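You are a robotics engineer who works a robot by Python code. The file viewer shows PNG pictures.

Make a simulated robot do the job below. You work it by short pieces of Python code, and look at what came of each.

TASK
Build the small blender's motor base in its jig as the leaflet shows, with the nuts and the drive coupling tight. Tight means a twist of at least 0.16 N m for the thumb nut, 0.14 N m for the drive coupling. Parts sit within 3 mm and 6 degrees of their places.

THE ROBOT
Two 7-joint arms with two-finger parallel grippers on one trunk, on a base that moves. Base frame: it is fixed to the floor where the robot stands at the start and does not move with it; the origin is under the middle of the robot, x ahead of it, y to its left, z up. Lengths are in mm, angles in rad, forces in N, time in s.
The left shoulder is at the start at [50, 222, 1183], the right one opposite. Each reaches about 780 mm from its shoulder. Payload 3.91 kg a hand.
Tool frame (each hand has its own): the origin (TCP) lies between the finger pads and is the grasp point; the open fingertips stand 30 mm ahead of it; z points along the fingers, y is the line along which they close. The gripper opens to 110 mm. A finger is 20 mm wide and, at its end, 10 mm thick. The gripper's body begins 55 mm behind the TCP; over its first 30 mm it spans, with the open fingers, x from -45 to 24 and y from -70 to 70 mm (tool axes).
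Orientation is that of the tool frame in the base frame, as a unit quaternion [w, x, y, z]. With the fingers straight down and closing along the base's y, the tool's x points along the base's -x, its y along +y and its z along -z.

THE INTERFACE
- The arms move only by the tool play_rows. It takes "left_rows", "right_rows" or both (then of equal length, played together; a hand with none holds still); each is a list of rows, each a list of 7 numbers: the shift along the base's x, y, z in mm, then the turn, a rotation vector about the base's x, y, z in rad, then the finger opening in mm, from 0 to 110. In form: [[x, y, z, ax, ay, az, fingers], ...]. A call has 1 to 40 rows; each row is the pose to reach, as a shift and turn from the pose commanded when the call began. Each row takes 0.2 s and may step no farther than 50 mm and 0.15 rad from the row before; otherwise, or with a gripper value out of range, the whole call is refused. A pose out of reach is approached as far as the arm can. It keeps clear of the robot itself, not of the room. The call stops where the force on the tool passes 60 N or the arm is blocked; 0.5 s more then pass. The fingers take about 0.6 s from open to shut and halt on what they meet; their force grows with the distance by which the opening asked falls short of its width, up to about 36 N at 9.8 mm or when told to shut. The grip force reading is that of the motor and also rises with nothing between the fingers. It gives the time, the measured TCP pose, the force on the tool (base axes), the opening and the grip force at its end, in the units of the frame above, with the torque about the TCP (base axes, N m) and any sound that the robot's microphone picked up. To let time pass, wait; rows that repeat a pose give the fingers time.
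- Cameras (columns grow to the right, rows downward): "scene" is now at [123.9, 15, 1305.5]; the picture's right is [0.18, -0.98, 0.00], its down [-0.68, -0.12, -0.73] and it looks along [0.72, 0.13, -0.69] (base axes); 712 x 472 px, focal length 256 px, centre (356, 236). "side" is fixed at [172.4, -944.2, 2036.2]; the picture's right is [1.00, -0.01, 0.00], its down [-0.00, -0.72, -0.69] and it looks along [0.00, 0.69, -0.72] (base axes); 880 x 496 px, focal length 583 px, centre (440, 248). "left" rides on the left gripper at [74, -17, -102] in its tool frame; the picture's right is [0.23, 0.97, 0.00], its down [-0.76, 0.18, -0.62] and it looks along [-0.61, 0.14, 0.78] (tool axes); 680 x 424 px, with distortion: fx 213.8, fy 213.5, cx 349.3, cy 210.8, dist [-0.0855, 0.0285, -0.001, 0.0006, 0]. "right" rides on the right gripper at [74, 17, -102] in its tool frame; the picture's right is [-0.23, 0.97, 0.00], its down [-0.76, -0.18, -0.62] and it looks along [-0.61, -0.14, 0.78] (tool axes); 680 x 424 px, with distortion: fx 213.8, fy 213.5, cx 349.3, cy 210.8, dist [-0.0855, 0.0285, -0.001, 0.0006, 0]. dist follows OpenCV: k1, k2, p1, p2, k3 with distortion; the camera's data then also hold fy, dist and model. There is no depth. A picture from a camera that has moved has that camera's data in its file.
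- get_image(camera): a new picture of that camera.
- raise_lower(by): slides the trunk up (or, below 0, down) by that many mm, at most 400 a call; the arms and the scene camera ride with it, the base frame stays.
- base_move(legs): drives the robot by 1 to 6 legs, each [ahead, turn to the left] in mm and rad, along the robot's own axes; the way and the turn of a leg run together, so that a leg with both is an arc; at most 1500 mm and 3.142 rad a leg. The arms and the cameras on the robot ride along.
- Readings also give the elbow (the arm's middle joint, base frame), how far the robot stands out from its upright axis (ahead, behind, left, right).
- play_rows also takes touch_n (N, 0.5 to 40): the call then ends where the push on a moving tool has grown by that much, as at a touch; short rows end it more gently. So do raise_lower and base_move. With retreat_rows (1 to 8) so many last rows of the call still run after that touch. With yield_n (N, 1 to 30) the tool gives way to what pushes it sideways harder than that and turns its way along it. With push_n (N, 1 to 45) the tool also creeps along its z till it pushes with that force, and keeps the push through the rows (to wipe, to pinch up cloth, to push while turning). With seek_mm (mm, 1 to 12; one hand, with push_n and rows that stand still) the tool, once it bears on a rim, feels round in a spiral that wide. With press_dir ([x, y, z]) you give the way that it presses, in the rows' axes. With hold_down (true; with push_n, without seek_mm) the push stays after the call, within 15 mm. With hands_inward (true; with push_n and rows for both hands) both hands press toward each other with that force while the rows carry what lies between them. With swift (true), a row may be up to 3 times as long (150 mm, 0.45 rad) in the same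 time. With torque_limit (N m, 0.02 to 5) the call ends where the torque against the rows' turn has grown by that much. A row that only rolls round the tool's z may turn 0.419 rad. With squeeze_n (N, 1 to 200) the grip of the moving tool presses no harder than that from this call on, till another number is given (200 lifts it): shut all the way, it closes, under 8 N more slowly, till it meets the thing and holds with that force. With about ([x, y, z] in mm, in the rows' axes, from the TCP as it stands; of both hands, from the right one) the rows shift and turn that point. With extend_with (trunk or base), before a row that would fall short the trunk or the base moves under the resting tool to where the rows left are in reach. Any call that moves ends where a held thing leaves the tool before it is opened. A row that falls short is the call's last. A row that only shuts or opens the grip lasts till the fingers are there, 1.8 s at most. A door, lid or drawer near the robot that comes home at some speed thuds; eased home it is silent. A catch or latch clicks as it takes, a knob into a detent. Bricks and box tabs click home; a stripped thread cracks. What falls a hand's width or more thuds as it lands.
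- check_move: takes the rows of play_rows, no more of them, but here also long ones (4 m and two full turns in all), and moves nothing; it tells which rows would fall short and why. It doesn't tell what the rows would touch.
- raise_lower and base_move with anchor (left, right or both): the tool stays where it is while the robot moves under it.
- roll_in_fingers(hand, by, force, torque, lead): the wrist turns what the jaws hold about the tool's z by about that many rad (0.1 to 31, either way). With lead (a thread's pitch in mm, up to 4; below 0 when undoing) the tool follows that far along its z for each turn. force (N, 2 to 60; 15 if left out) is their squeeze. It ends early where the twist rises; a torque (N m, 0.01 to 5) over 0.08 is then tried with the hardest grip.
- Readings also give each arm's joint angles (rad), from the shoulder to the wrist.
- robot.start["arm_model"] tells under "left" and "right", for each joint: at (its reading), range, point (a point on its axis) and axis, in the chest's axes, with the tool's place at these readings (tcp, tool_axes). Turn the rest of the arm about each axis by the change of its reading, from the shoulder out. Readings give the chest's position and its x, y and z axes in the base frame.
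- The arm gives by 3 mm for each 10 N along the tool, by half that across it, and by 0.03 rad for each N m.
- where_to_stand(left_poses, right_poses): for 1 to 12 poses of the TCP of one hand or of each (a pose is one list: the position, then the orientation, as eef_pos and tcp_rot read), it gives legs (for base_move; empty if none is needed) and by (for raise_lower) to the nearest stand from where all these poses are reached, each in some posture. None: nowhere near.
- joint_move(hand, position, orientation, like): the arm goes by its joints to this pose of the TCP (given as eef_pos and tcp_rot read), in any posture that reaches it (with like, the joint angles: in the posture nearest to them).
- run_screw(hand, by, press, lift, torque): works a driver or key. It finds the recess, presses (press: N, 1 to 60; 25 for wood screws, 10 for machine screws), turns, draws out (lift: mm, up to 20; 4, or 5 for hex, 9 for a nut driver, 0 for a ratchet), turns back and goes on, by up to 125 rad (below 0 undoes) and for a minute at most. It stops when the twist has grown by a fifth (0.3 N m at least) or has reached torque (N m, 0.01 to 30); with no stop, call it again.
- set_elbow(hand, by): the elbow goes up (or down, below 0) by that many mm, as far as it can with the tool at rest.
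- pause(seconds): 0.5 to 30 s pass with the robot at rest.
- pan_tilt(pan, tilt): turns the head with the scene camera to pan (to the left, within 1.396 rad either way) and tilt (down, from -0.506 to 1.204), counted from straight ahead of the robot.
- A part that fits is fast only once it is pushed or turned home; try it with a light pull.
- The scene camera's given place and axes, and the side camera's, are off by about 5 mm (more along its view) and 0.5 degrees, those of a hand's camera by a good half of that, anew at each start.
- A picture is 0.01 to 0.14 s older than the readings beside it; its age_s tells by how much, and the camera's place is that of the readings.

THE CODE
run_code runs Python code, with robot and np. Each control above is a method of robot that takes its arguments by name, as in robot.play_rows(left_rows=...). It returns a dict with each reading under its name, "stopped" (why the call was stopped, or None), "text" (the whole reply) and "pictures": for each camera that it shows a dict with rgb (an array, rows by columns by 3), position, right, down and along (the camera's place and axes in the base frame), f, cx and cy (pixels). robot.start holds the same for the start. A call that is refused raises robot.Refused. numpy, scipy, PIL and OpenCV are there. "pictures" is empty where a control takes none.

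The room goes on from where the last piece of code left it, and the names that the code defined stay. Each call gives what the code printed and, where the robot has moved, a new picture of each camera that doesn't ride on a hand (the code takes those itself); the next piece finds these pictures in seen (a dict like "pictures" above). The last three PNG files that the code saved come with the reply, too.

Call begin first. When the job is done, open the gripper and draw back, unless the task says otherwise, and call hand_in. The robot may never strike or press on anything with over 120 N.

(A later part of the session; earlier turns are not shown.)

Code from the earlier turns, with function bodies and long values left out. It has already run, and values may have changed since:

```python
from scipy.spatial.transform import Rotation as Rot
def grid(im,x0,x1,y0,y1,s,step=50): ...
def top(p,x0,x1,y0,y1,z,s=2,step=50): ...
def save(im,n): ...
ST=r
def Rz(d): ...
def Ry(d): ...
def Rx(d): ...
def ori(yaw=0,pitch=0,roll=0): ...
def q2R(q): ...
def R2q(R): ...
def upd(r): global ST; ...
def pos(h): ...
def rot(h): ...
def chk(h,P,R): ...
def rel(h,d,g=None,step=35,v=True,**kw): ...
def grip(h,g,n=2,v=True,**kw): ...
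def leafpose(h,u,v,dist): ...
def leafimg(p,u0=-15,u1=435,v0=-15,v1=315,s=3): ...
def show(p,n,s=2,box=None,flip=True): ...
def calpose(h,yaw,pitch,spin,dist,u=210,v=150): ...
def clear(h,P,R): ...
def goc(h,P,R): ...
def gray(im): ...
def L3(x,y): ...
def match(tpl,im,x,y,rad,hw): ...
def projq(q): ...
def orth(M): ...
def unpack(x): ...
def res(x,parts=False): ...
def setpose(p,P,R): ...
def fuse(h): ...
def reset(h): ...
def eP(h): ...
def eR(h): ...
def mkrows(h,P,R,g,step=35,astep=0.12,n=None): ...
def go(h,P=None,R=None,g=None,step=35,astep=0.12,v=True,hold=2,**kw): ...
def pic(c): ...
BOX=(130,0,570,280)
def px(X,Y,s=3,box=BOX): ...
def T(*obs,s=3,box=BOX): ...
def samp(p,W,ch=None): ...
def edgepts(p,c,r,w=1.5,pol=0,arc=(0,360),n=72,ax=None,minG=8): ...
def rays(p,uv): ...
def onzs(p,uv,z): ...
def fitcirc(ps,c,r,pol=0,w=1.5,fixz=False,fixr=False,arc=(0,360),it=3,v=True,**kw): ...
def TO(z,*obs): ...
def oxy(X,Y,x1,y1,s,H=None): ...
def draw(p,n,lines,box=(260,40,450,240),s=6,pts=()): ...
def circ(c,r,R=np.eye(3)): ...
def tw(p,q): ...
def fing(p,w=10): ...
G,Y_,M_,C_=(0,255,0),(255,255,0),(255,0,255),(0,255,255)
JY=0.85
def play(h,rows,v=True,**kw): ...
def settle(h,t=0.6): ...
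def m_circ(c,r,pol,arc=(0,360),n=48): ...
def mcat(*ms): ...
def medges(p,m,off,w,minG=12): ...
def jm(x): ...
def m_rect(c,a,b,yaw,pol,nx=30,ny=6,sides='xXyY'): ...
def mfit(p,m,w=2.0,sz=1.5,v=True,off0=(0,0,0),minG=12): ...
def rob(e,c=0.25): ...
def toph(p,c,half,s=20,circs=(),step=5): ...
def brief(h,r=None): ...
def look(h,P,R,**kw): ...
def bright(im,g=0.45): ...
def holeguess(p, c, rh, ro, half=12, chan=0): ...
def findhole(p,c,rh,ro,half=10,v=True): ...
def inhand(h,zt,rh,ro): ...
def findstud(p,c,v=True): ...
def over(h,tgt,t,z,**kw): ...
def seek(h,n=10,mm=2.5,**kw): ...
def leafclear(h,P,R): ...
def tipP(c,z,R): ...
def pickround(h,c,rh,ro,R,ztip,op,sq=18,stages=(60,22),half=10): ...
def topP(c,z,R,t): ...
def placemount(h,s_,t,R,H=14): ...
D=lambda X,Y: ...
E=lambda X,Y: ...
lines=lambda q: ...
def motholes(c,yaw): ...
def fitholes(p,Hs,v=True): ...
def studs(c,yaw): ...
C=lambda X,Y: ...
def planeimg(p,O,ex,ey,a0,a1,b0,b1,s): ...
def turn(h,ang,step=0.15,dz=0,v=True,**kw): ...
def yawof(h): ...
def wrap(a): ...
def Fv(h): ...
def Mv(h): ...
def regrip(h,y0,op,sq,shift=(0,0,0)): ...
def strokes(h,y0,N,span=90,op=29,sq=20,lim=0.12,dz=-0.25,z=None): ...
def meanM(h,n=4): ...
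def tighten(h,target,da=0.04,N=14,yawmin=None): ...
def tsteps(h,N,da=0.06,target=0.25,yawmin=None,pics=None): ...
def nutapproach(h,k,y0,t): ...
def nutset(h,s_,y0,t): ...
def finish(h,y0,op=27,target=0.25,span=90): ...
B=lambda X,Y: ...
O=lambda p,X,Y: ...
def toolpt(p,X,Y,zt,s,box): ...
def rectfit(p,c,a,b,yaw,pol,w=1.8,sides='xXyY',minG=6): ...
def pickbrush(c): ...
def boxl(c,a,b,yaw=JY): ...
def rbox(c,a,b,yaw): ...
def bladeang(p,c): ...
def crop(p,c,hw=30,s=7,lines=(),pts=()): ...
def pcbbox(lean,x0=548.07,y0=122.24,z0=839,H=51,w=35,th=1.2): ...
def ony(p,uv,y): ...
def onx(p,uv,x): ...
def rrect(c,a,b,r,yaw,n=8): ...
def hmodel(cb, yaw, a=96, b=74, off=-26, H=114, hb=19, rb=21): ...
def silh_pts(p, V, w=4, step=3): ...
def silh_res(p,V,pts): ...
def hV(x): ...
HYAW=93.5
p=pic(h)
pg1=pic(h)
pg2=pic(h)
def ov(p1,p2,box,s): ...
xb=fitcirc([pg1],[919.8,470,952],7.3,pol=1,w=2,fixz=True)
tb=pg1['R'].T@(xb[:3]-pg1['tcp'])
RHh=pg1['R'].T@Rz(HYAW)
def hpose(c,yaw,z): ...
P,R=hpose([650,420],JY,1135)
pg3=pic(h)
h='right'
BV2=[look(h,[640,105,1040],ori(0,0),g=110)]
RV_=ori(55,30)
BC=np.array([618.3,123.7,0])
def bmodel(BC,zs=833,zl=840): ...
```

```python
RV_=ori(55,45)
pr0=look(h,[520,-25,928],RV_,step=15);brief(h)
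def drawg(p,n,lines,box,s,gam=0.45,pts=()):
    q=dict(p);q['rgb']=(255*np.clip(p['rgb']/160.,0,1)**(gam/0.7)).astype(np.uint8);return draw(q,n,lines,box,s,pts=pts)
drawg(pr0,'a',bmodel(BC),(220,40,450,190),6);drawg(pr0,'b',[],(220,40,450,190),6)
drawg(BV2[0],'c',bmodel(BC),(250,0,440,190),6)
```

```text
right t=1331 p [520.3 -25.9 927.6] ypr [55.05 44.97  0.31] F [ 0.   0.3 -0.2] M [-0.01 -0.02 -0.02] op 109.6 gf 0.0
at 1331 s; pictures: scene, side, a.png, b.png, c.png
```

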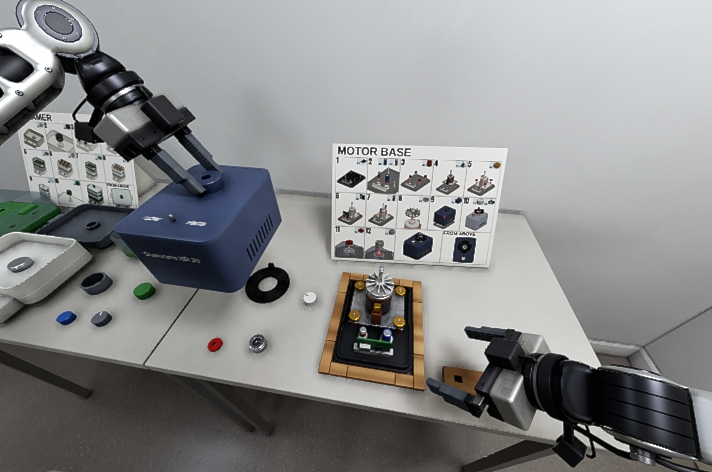

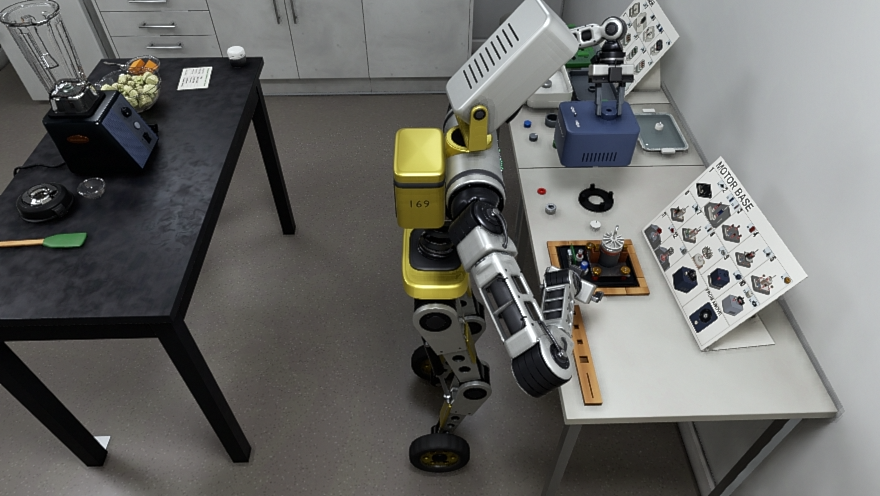

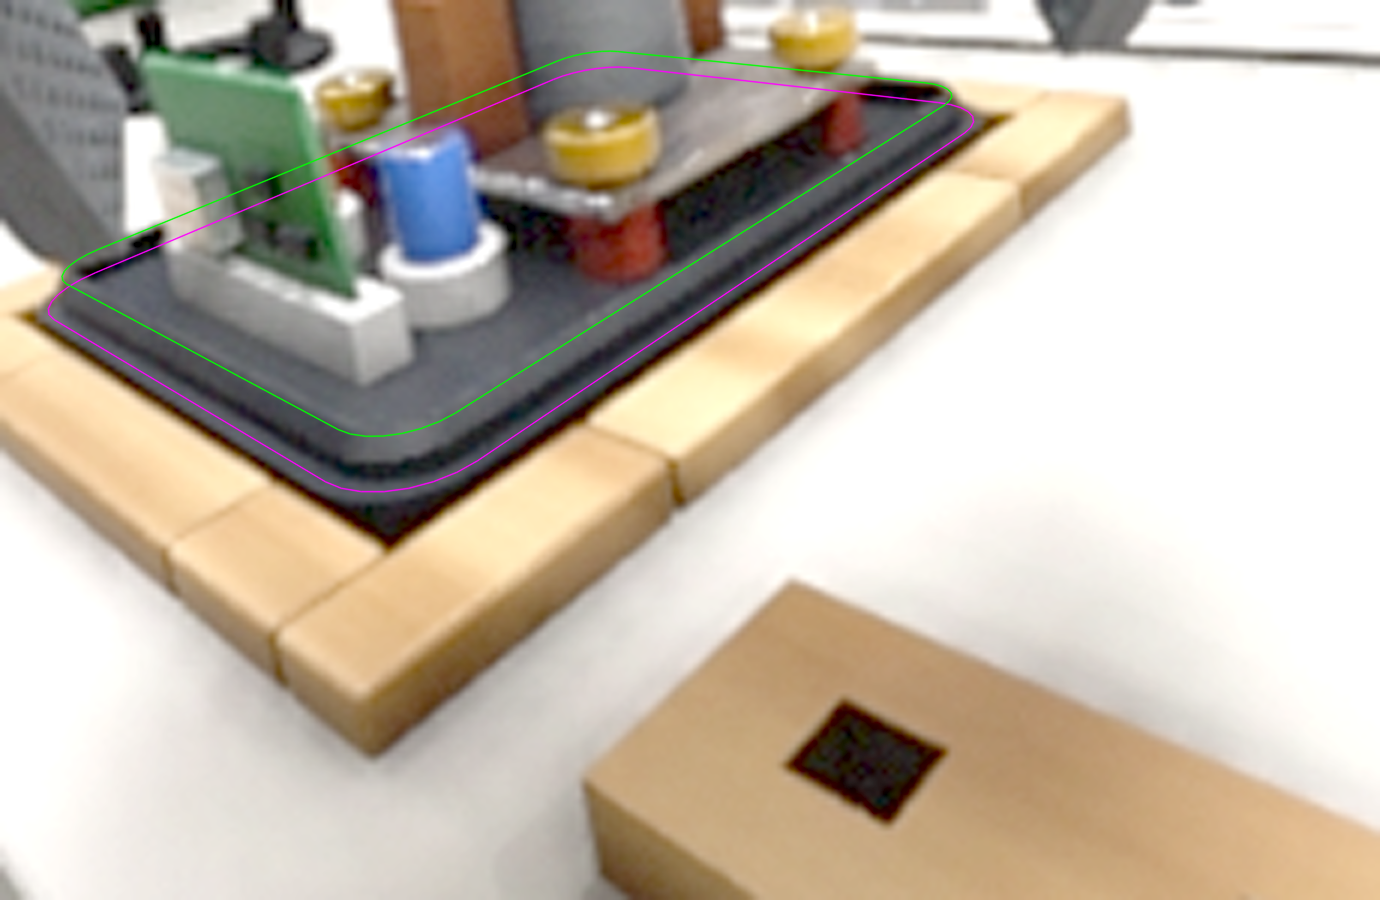

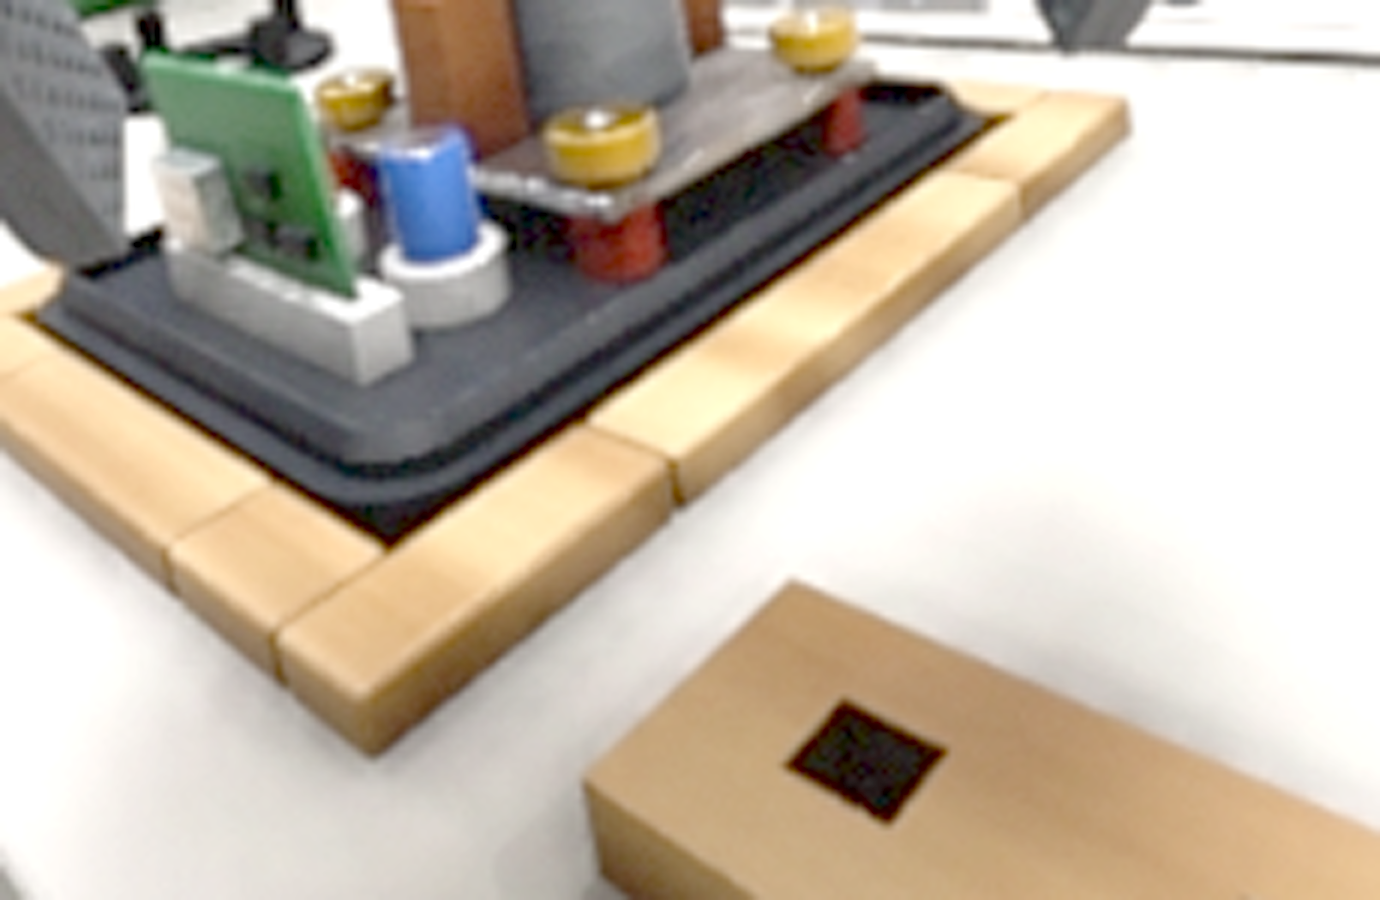

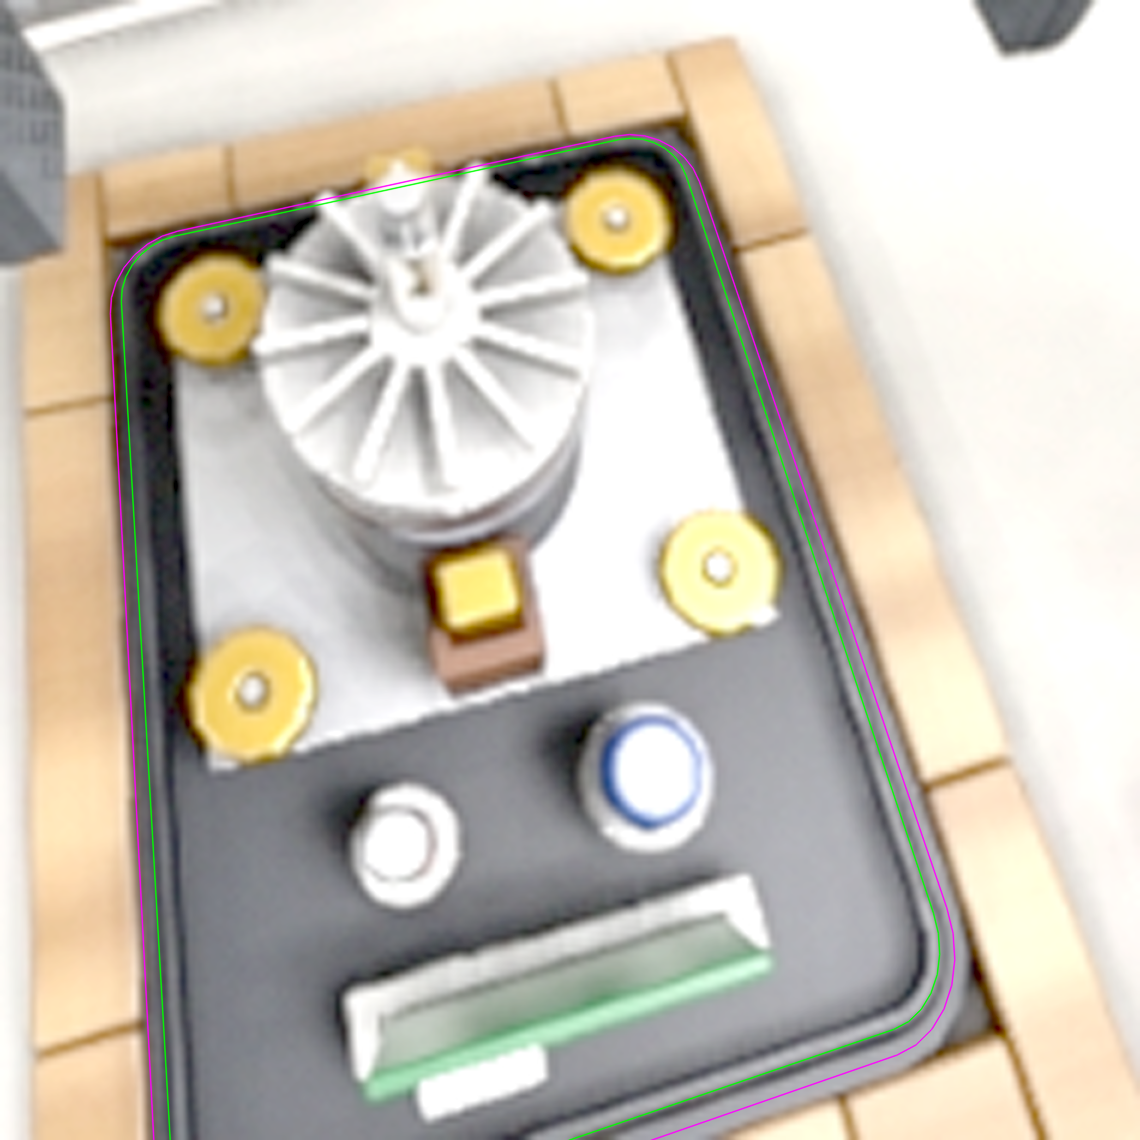

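```python
h='left'
AX=np.array([641.8,123.9])
P,R=hpose([645,280],JY,1138);go(h,P,R,step=20,v=False)
P,R=hpose(AX,JY,1138);go(h,P,R,step=15,v=False)
settle(h)
P,R=hpose(AX,JY,1090);go(h,P,R,step=5,touch_n=4)
if not ST['stopped']:
    P,R=hpose(AX,JY,1021);go(h,P,R,step=5,touch_n=4)
settle(h)
def hnow():
    R=eR('left');return eP('left')+R@tb,R@RHh
def hlines(cb,Rh,H=112.5,hb=18.5,a=97.8,b=76.3,r=18.3,off=-23.7):
    f=lambda L:L@Rh.T+cb
    return [(f(rrect(np.array([off,0,-hb]),a,b,r,0)),Y_),(f(rrect(np.array([off,0,-hb-H]),a,b,r,0)),C_)]
cb,Rh=hnow();print(cb,Rot.from_matrix(Rh).as_euler('ZYX',degrees=True))
pr=pic('right');drawg(pr,'a',bmodel(BC)+hlines(cb,Rh),(220,70,450,250),5,0.6)
```

```text
left t=1339 p [ 641.7  135.5 1103.1] ypr [-88.99  30.08  -0.02] F [-0.6  0.3 -2.2] M [ 0.06 -0.05  0.  ] op 45.2 gf 36.4 
left t=1342 p [ 641.4  135.2 1033.9] ypr [-89.19  30.     0.12] F [-0.1 -0.6 -2.5] M [ 0.06 -0.04  0.  ] op 45.2 gf 35.3 
[ 641.58  124.35 1020.99] [ 0.84 -0.04 -0.02]
at 1343 s; pictures: scene, side, a.png
```

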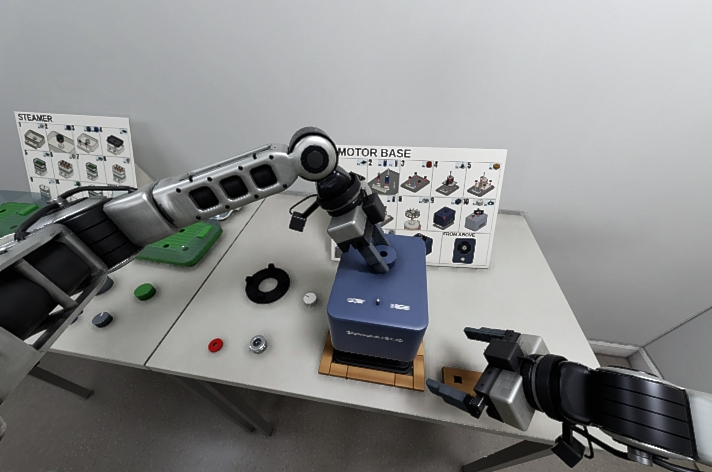

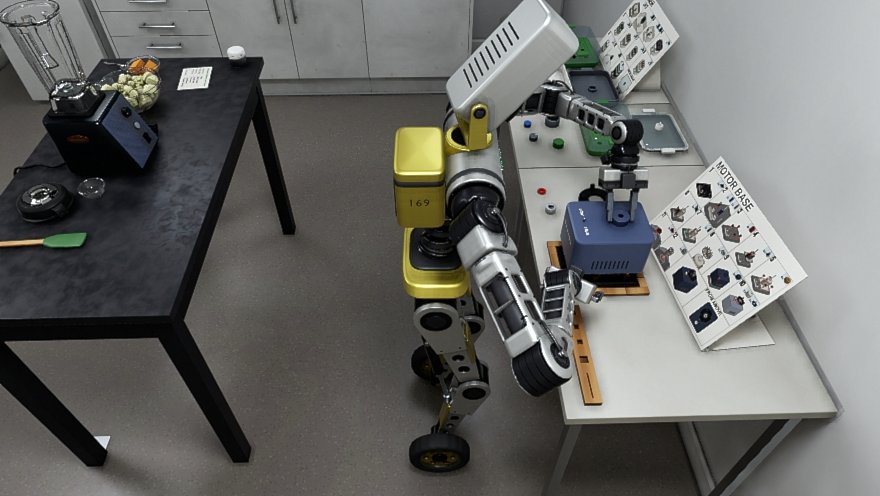

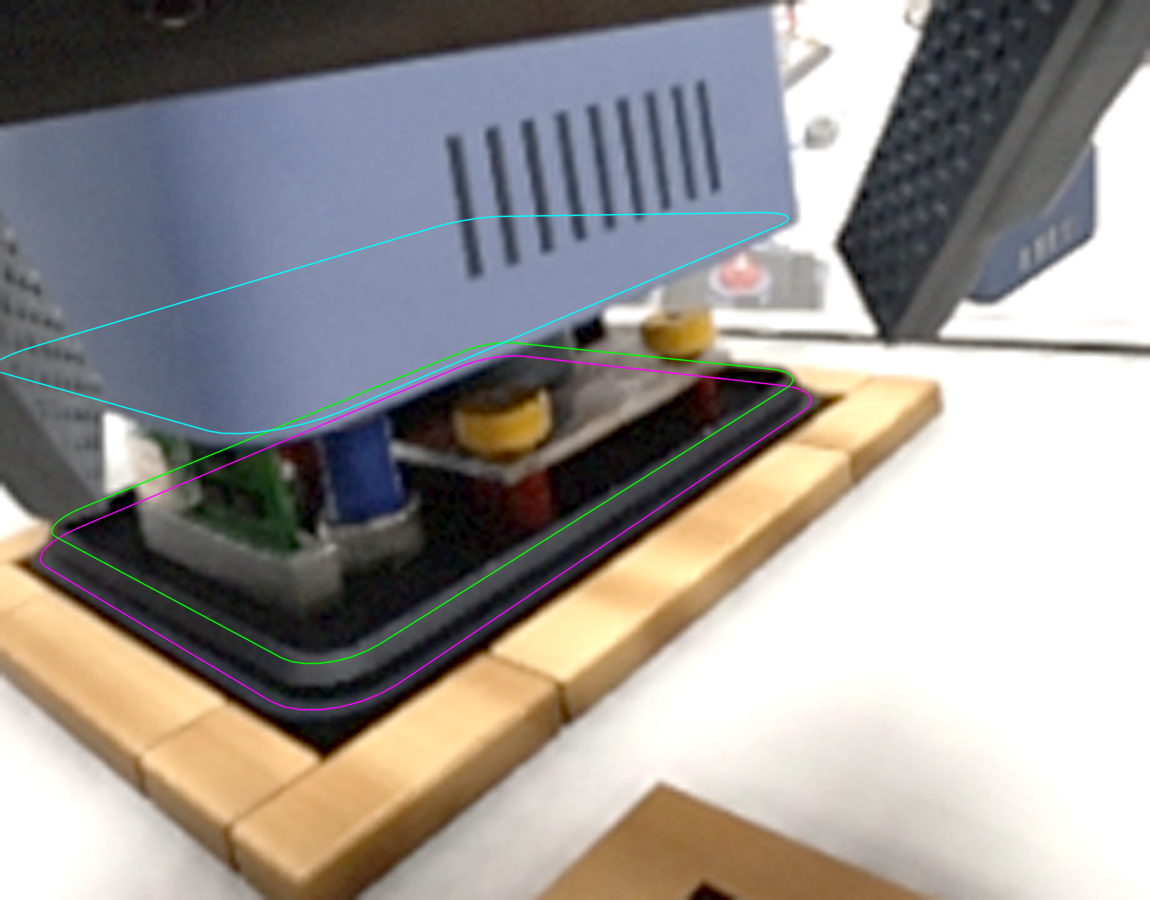

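```python
P,R=hpose(AX+[0,0.3],JY,981);go(h,P,R,step=2,touch_n=3);settle(h)
cb,Rh=hnow();print(cb,Rot.from_matrix(Rh).as_euler('ZYX',degrees=True))
pr=pic('right');drawg(pr,'a',bmodel(BC)+hlines(cb,Rh),(220,70,450,220),6,0.6)
pl=pic('left');save(crop(pl,cb,40,10,[(circ(cb,7.3),G)]),'b')
```

```text
left t=1348 p [641.3 134.3 993.4] ypr [-89.19  30.     0.12] F [ 0.6  0.3 -3.3] M [ 0.01 -0.06  0.03] op 45.2 gf 36.1 
[641.62 124.   980.71] [ 0.84 -0.03 -0.01]
at 1348 s; pictures: scene, side, a.png, b.png
```

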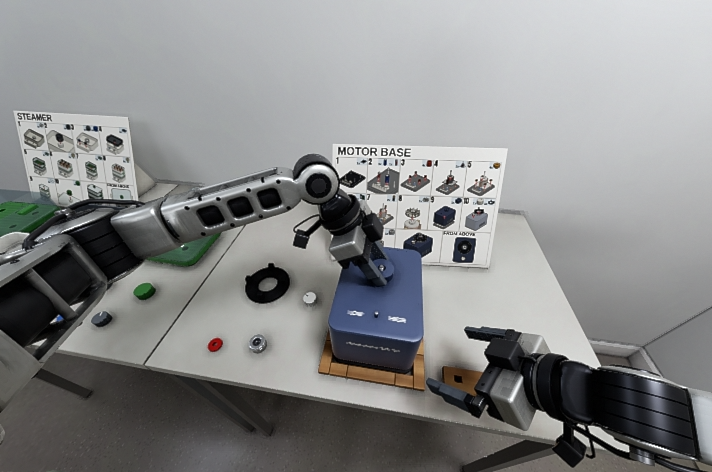

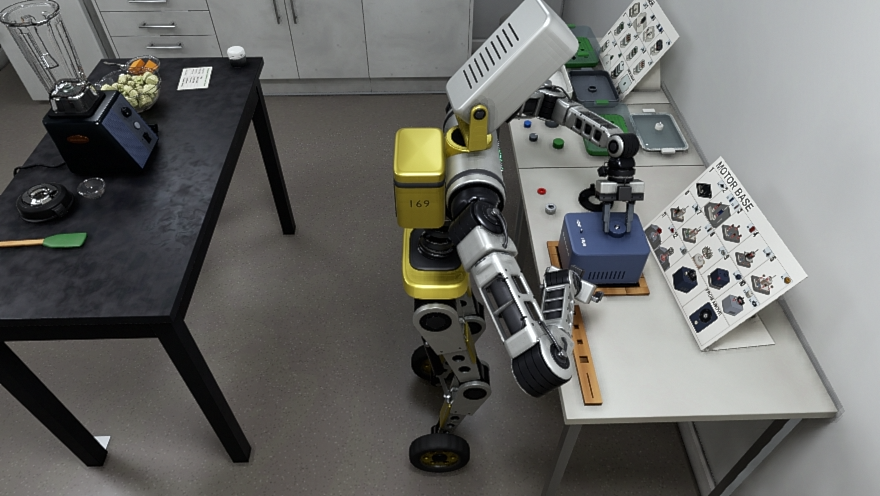

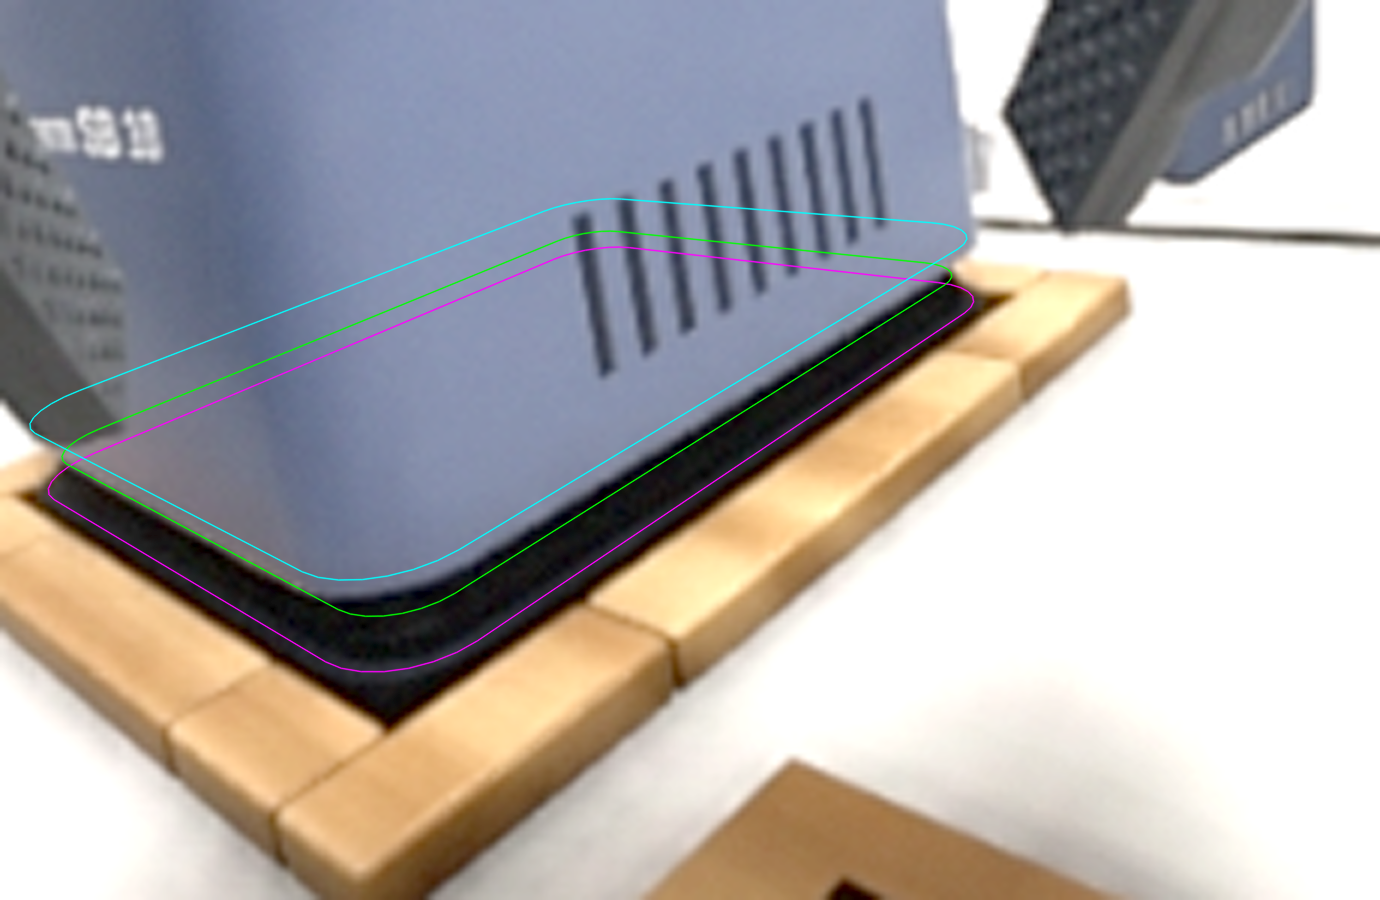

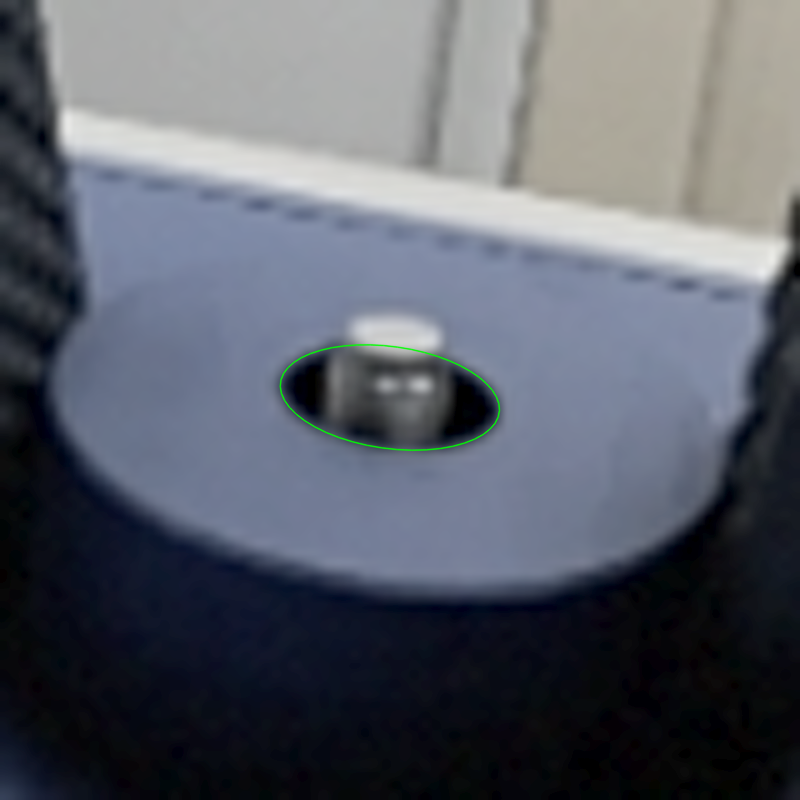

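```python
rel(h,[0,0,-20],step=1,touch_n=5);settle(h)
cb,Rh=hnow();print(cb,Rot.from_matrix(Rh).as_euler('ZYX',degrees=True));brief(h)
pr=pic('right');drawg(pr,'a',bmodel(BC)[:1],(220,70,450,220),6,0.5)
pl=pic('left');save(crop(pl,cb,40,10,[(circ(cb,7.3),G)]),'b')
```

```text
left t=1352 p [641.7 135.4 979.1] ypr [-88.92  29.82   0.05] F [-0.1  1.1 -2. ] M [ 0.07 -0.04  0.  ] op 45.2 gf 36.2 STOP stopped in row 19 (left hand): the force on the tool changed by as much as was asked; the commanded pose now lies on the row's line, as far 
[641.83 124.9  966.1 ] [ 1.05 -0.04  0.13]
left t=1353 p [641.7 135.4 979.2] ypr [-88.92  29.82   0.05] F [-0.7  0.1 -2.1] M [0.05 0.   0.01] op 45.2 gf 35.8
at 1353 s; pictures: scene, side, a.png, b.png
```

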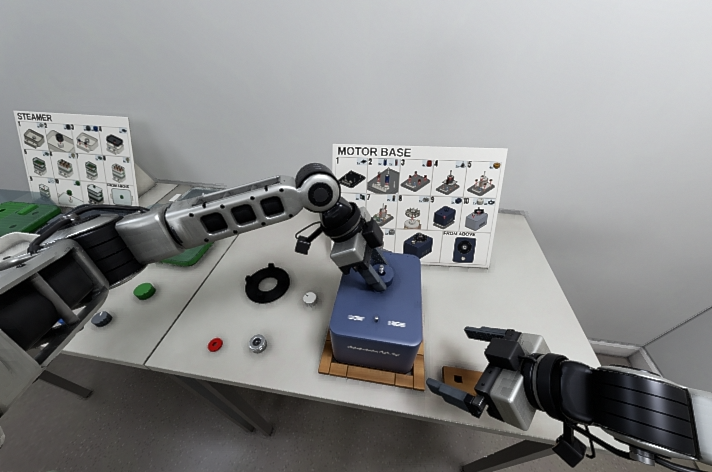

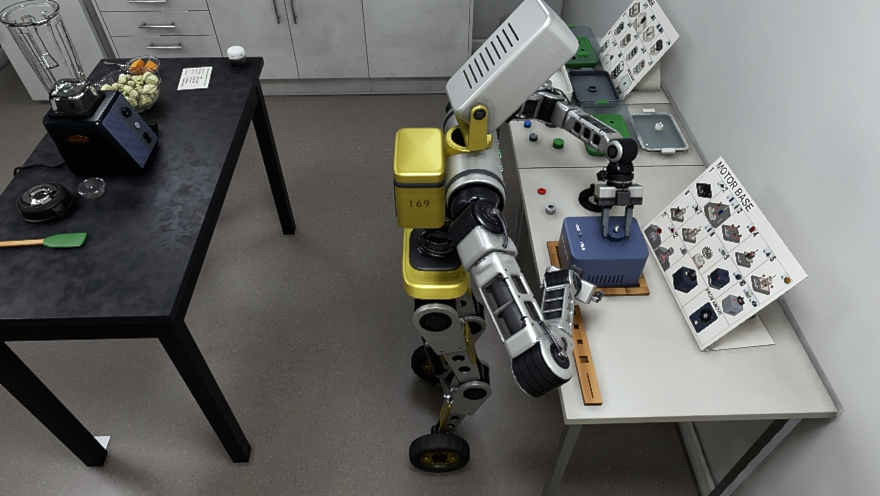

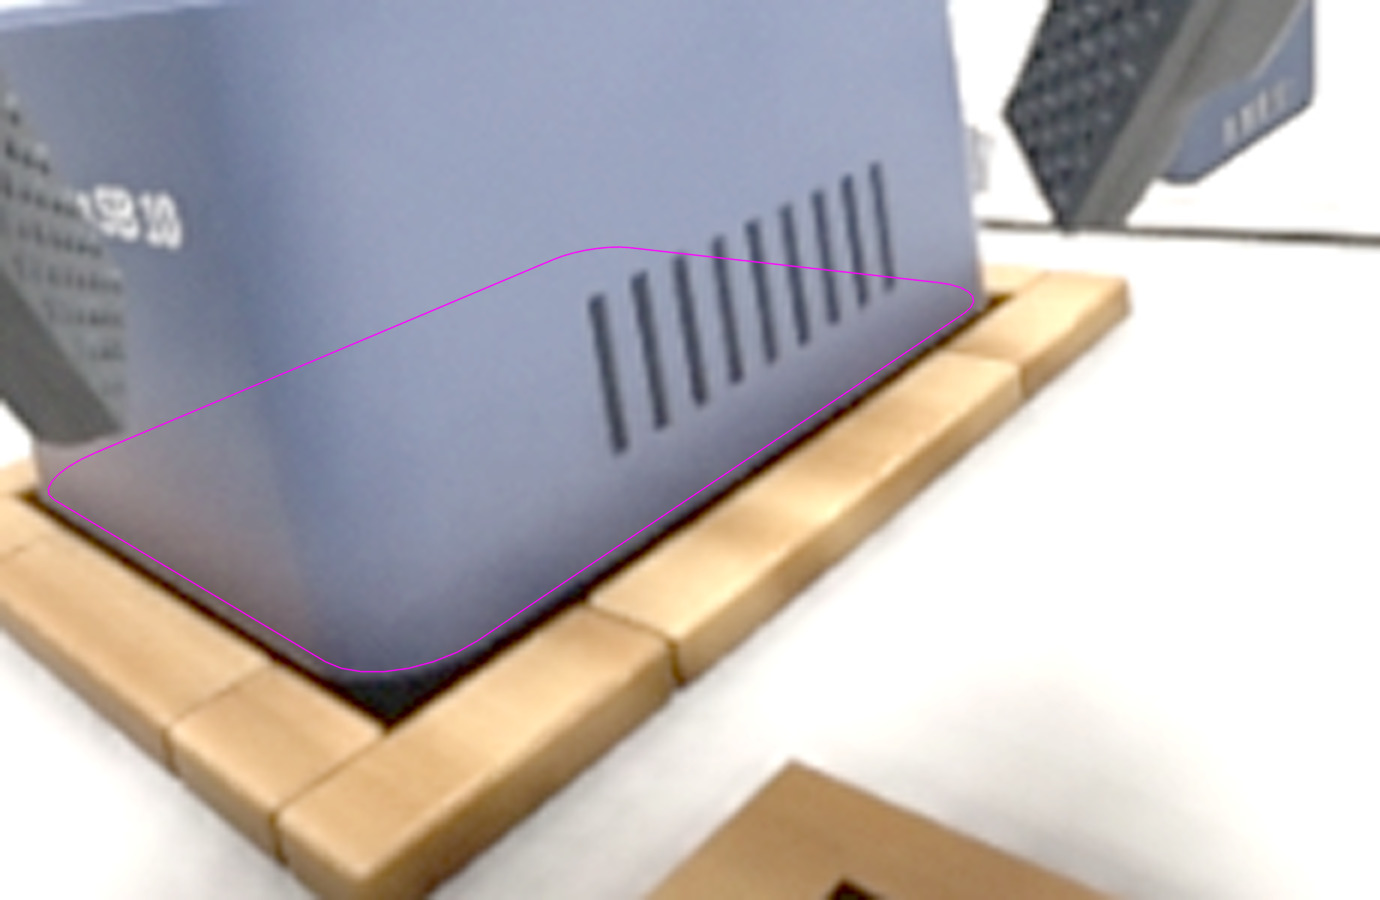

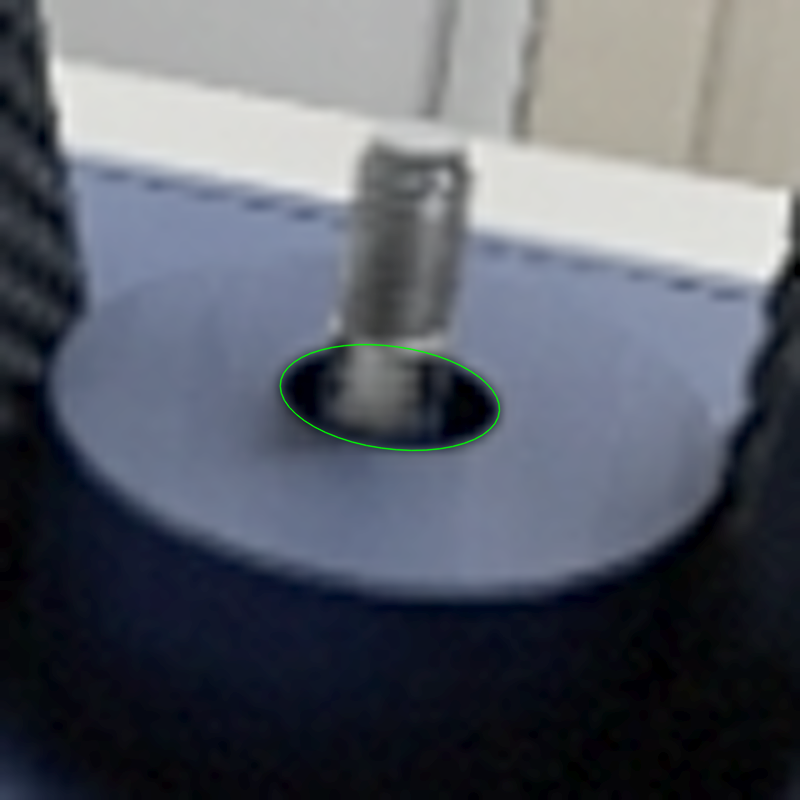

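```python
pr1=pr
for n in (12,22):
    play(h,[[0,0,0,0,0,0,0]]*14,push_n=n,press_dir=[0,0,-1]);print(hnow()[0])
pr=pic('right');drawg(pr,'a',bmodel(BC)[:1],(220,70,450,220),6,0.5);save(ov(pr1,pr,(220,70,450,220),6),'b')
```

```text
left t=1356 p [641.8 135.4 979. ] ypr [-88.99  30.23  -0.02] F [-1.9  1.2 10.8] M [ 0.08  0.2  -0.03] op 45.2 gf 36.3 
[641.9  124.8  966.03]
left t=1359 p [641.8 135.5 978.8] ypr [-89.22  30.75   0.2 ] F [-2.5  4.6 18.1] M [-0.09  0.23  0.  ] op 45.2 gf 36.0 
[641.93 124.79 965.92]
at 1359 s; pictures: scene, side, a.png, b.png
```

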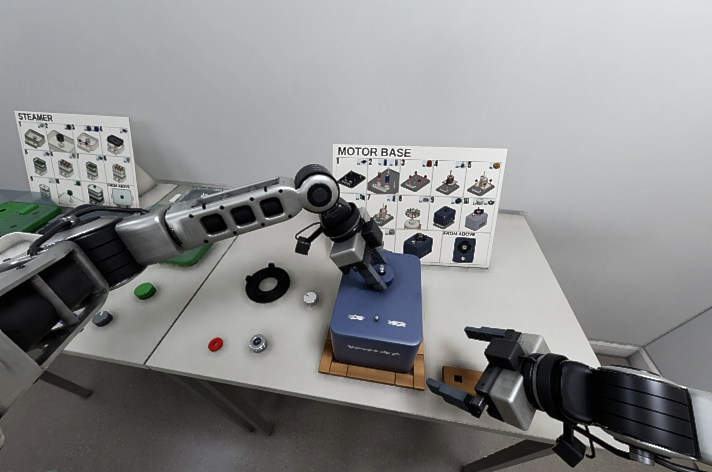

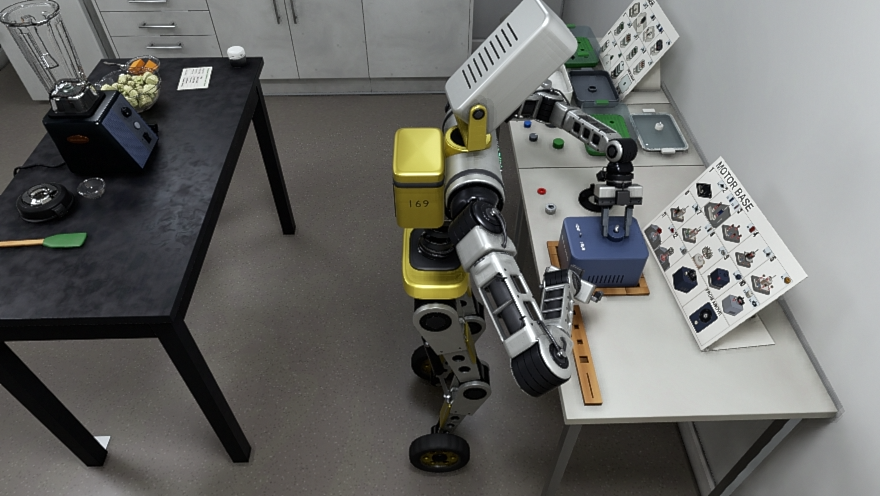

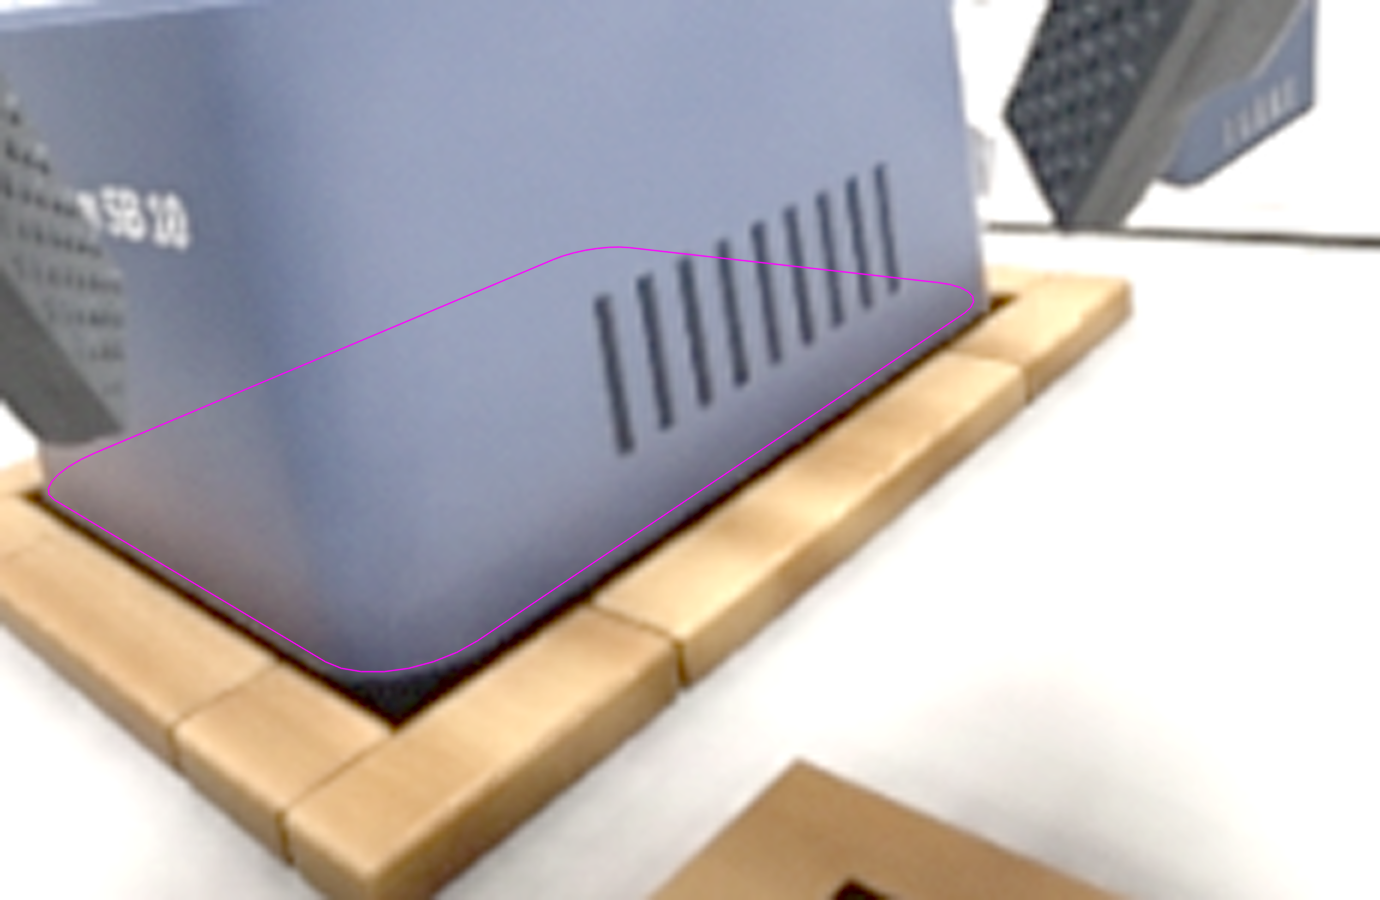

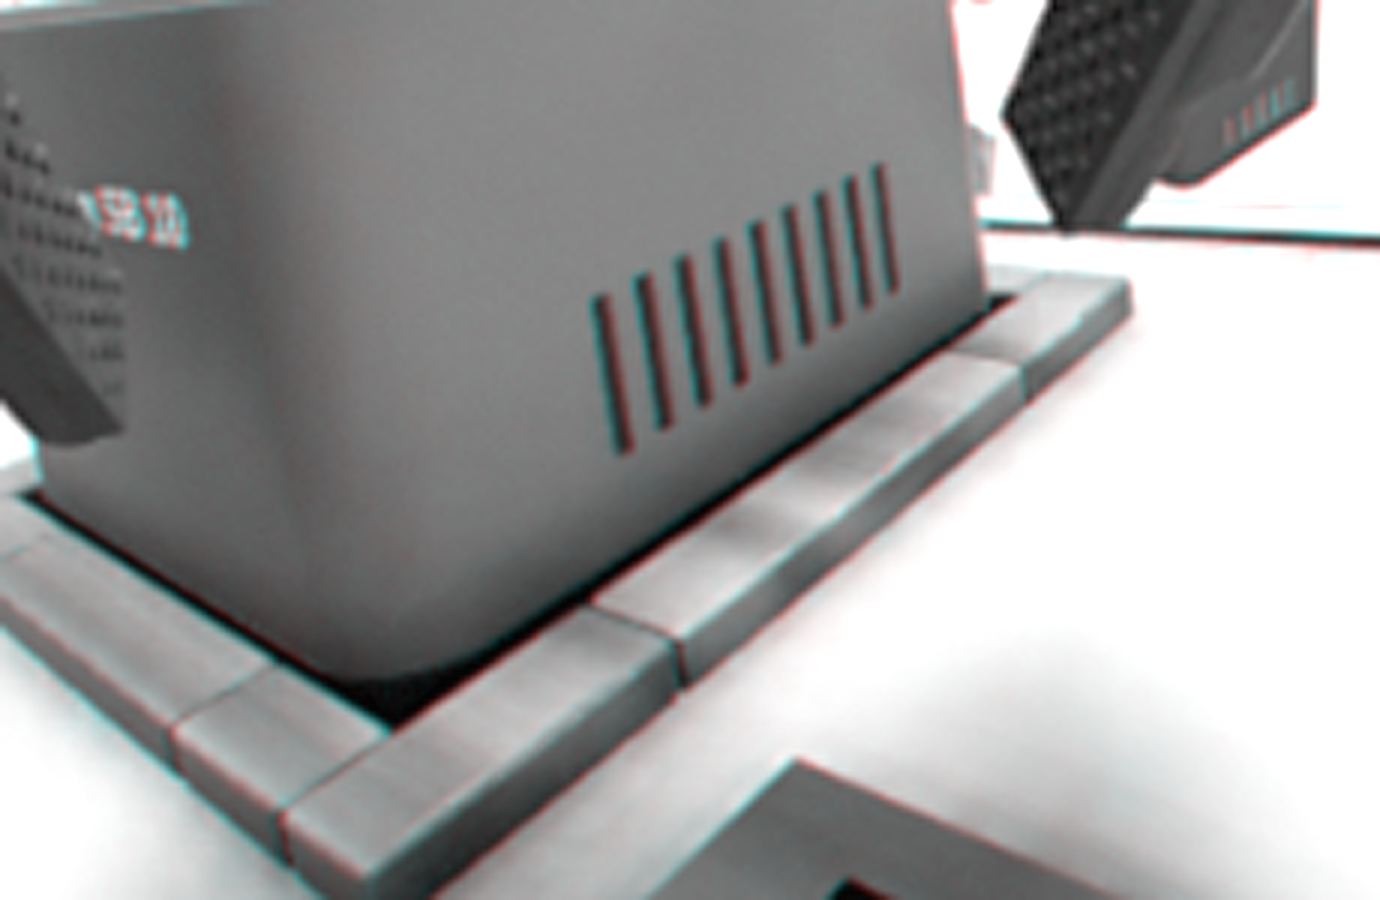

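```python
rel(h,[0.5,-1,7],step=2);print(Fv(h))
grip(h,70,3)
rel(h,[0,15,45],step=12,v=False)
settle(h);pt1=pic(h);show(pt1,'a',3,BOX)
pr=pic('right');drawg(pr,'b',bmodel(BC)[:1],(220,70,450,220),6,0.5)
```

```text
left t=1360 p [641.8 135.5 978.9] ypr [-89.22  30.75   0.2 ] F [-2.   2.5  4.5] M [-0.25  0.02 -0.01] op 45.2 gf 36.1 
[-2.   2.5  4.5]
left t=1361 p [641.7 135.5 979.1] ypr [-89.22  30.75   0.2 ] F [ 0.2 -0.7 -0.5] M [ 0.   -0.04  0.03] op 69.6 gf 0.1
at 1363 s; pictures: scene, side, a.png, b.png
```

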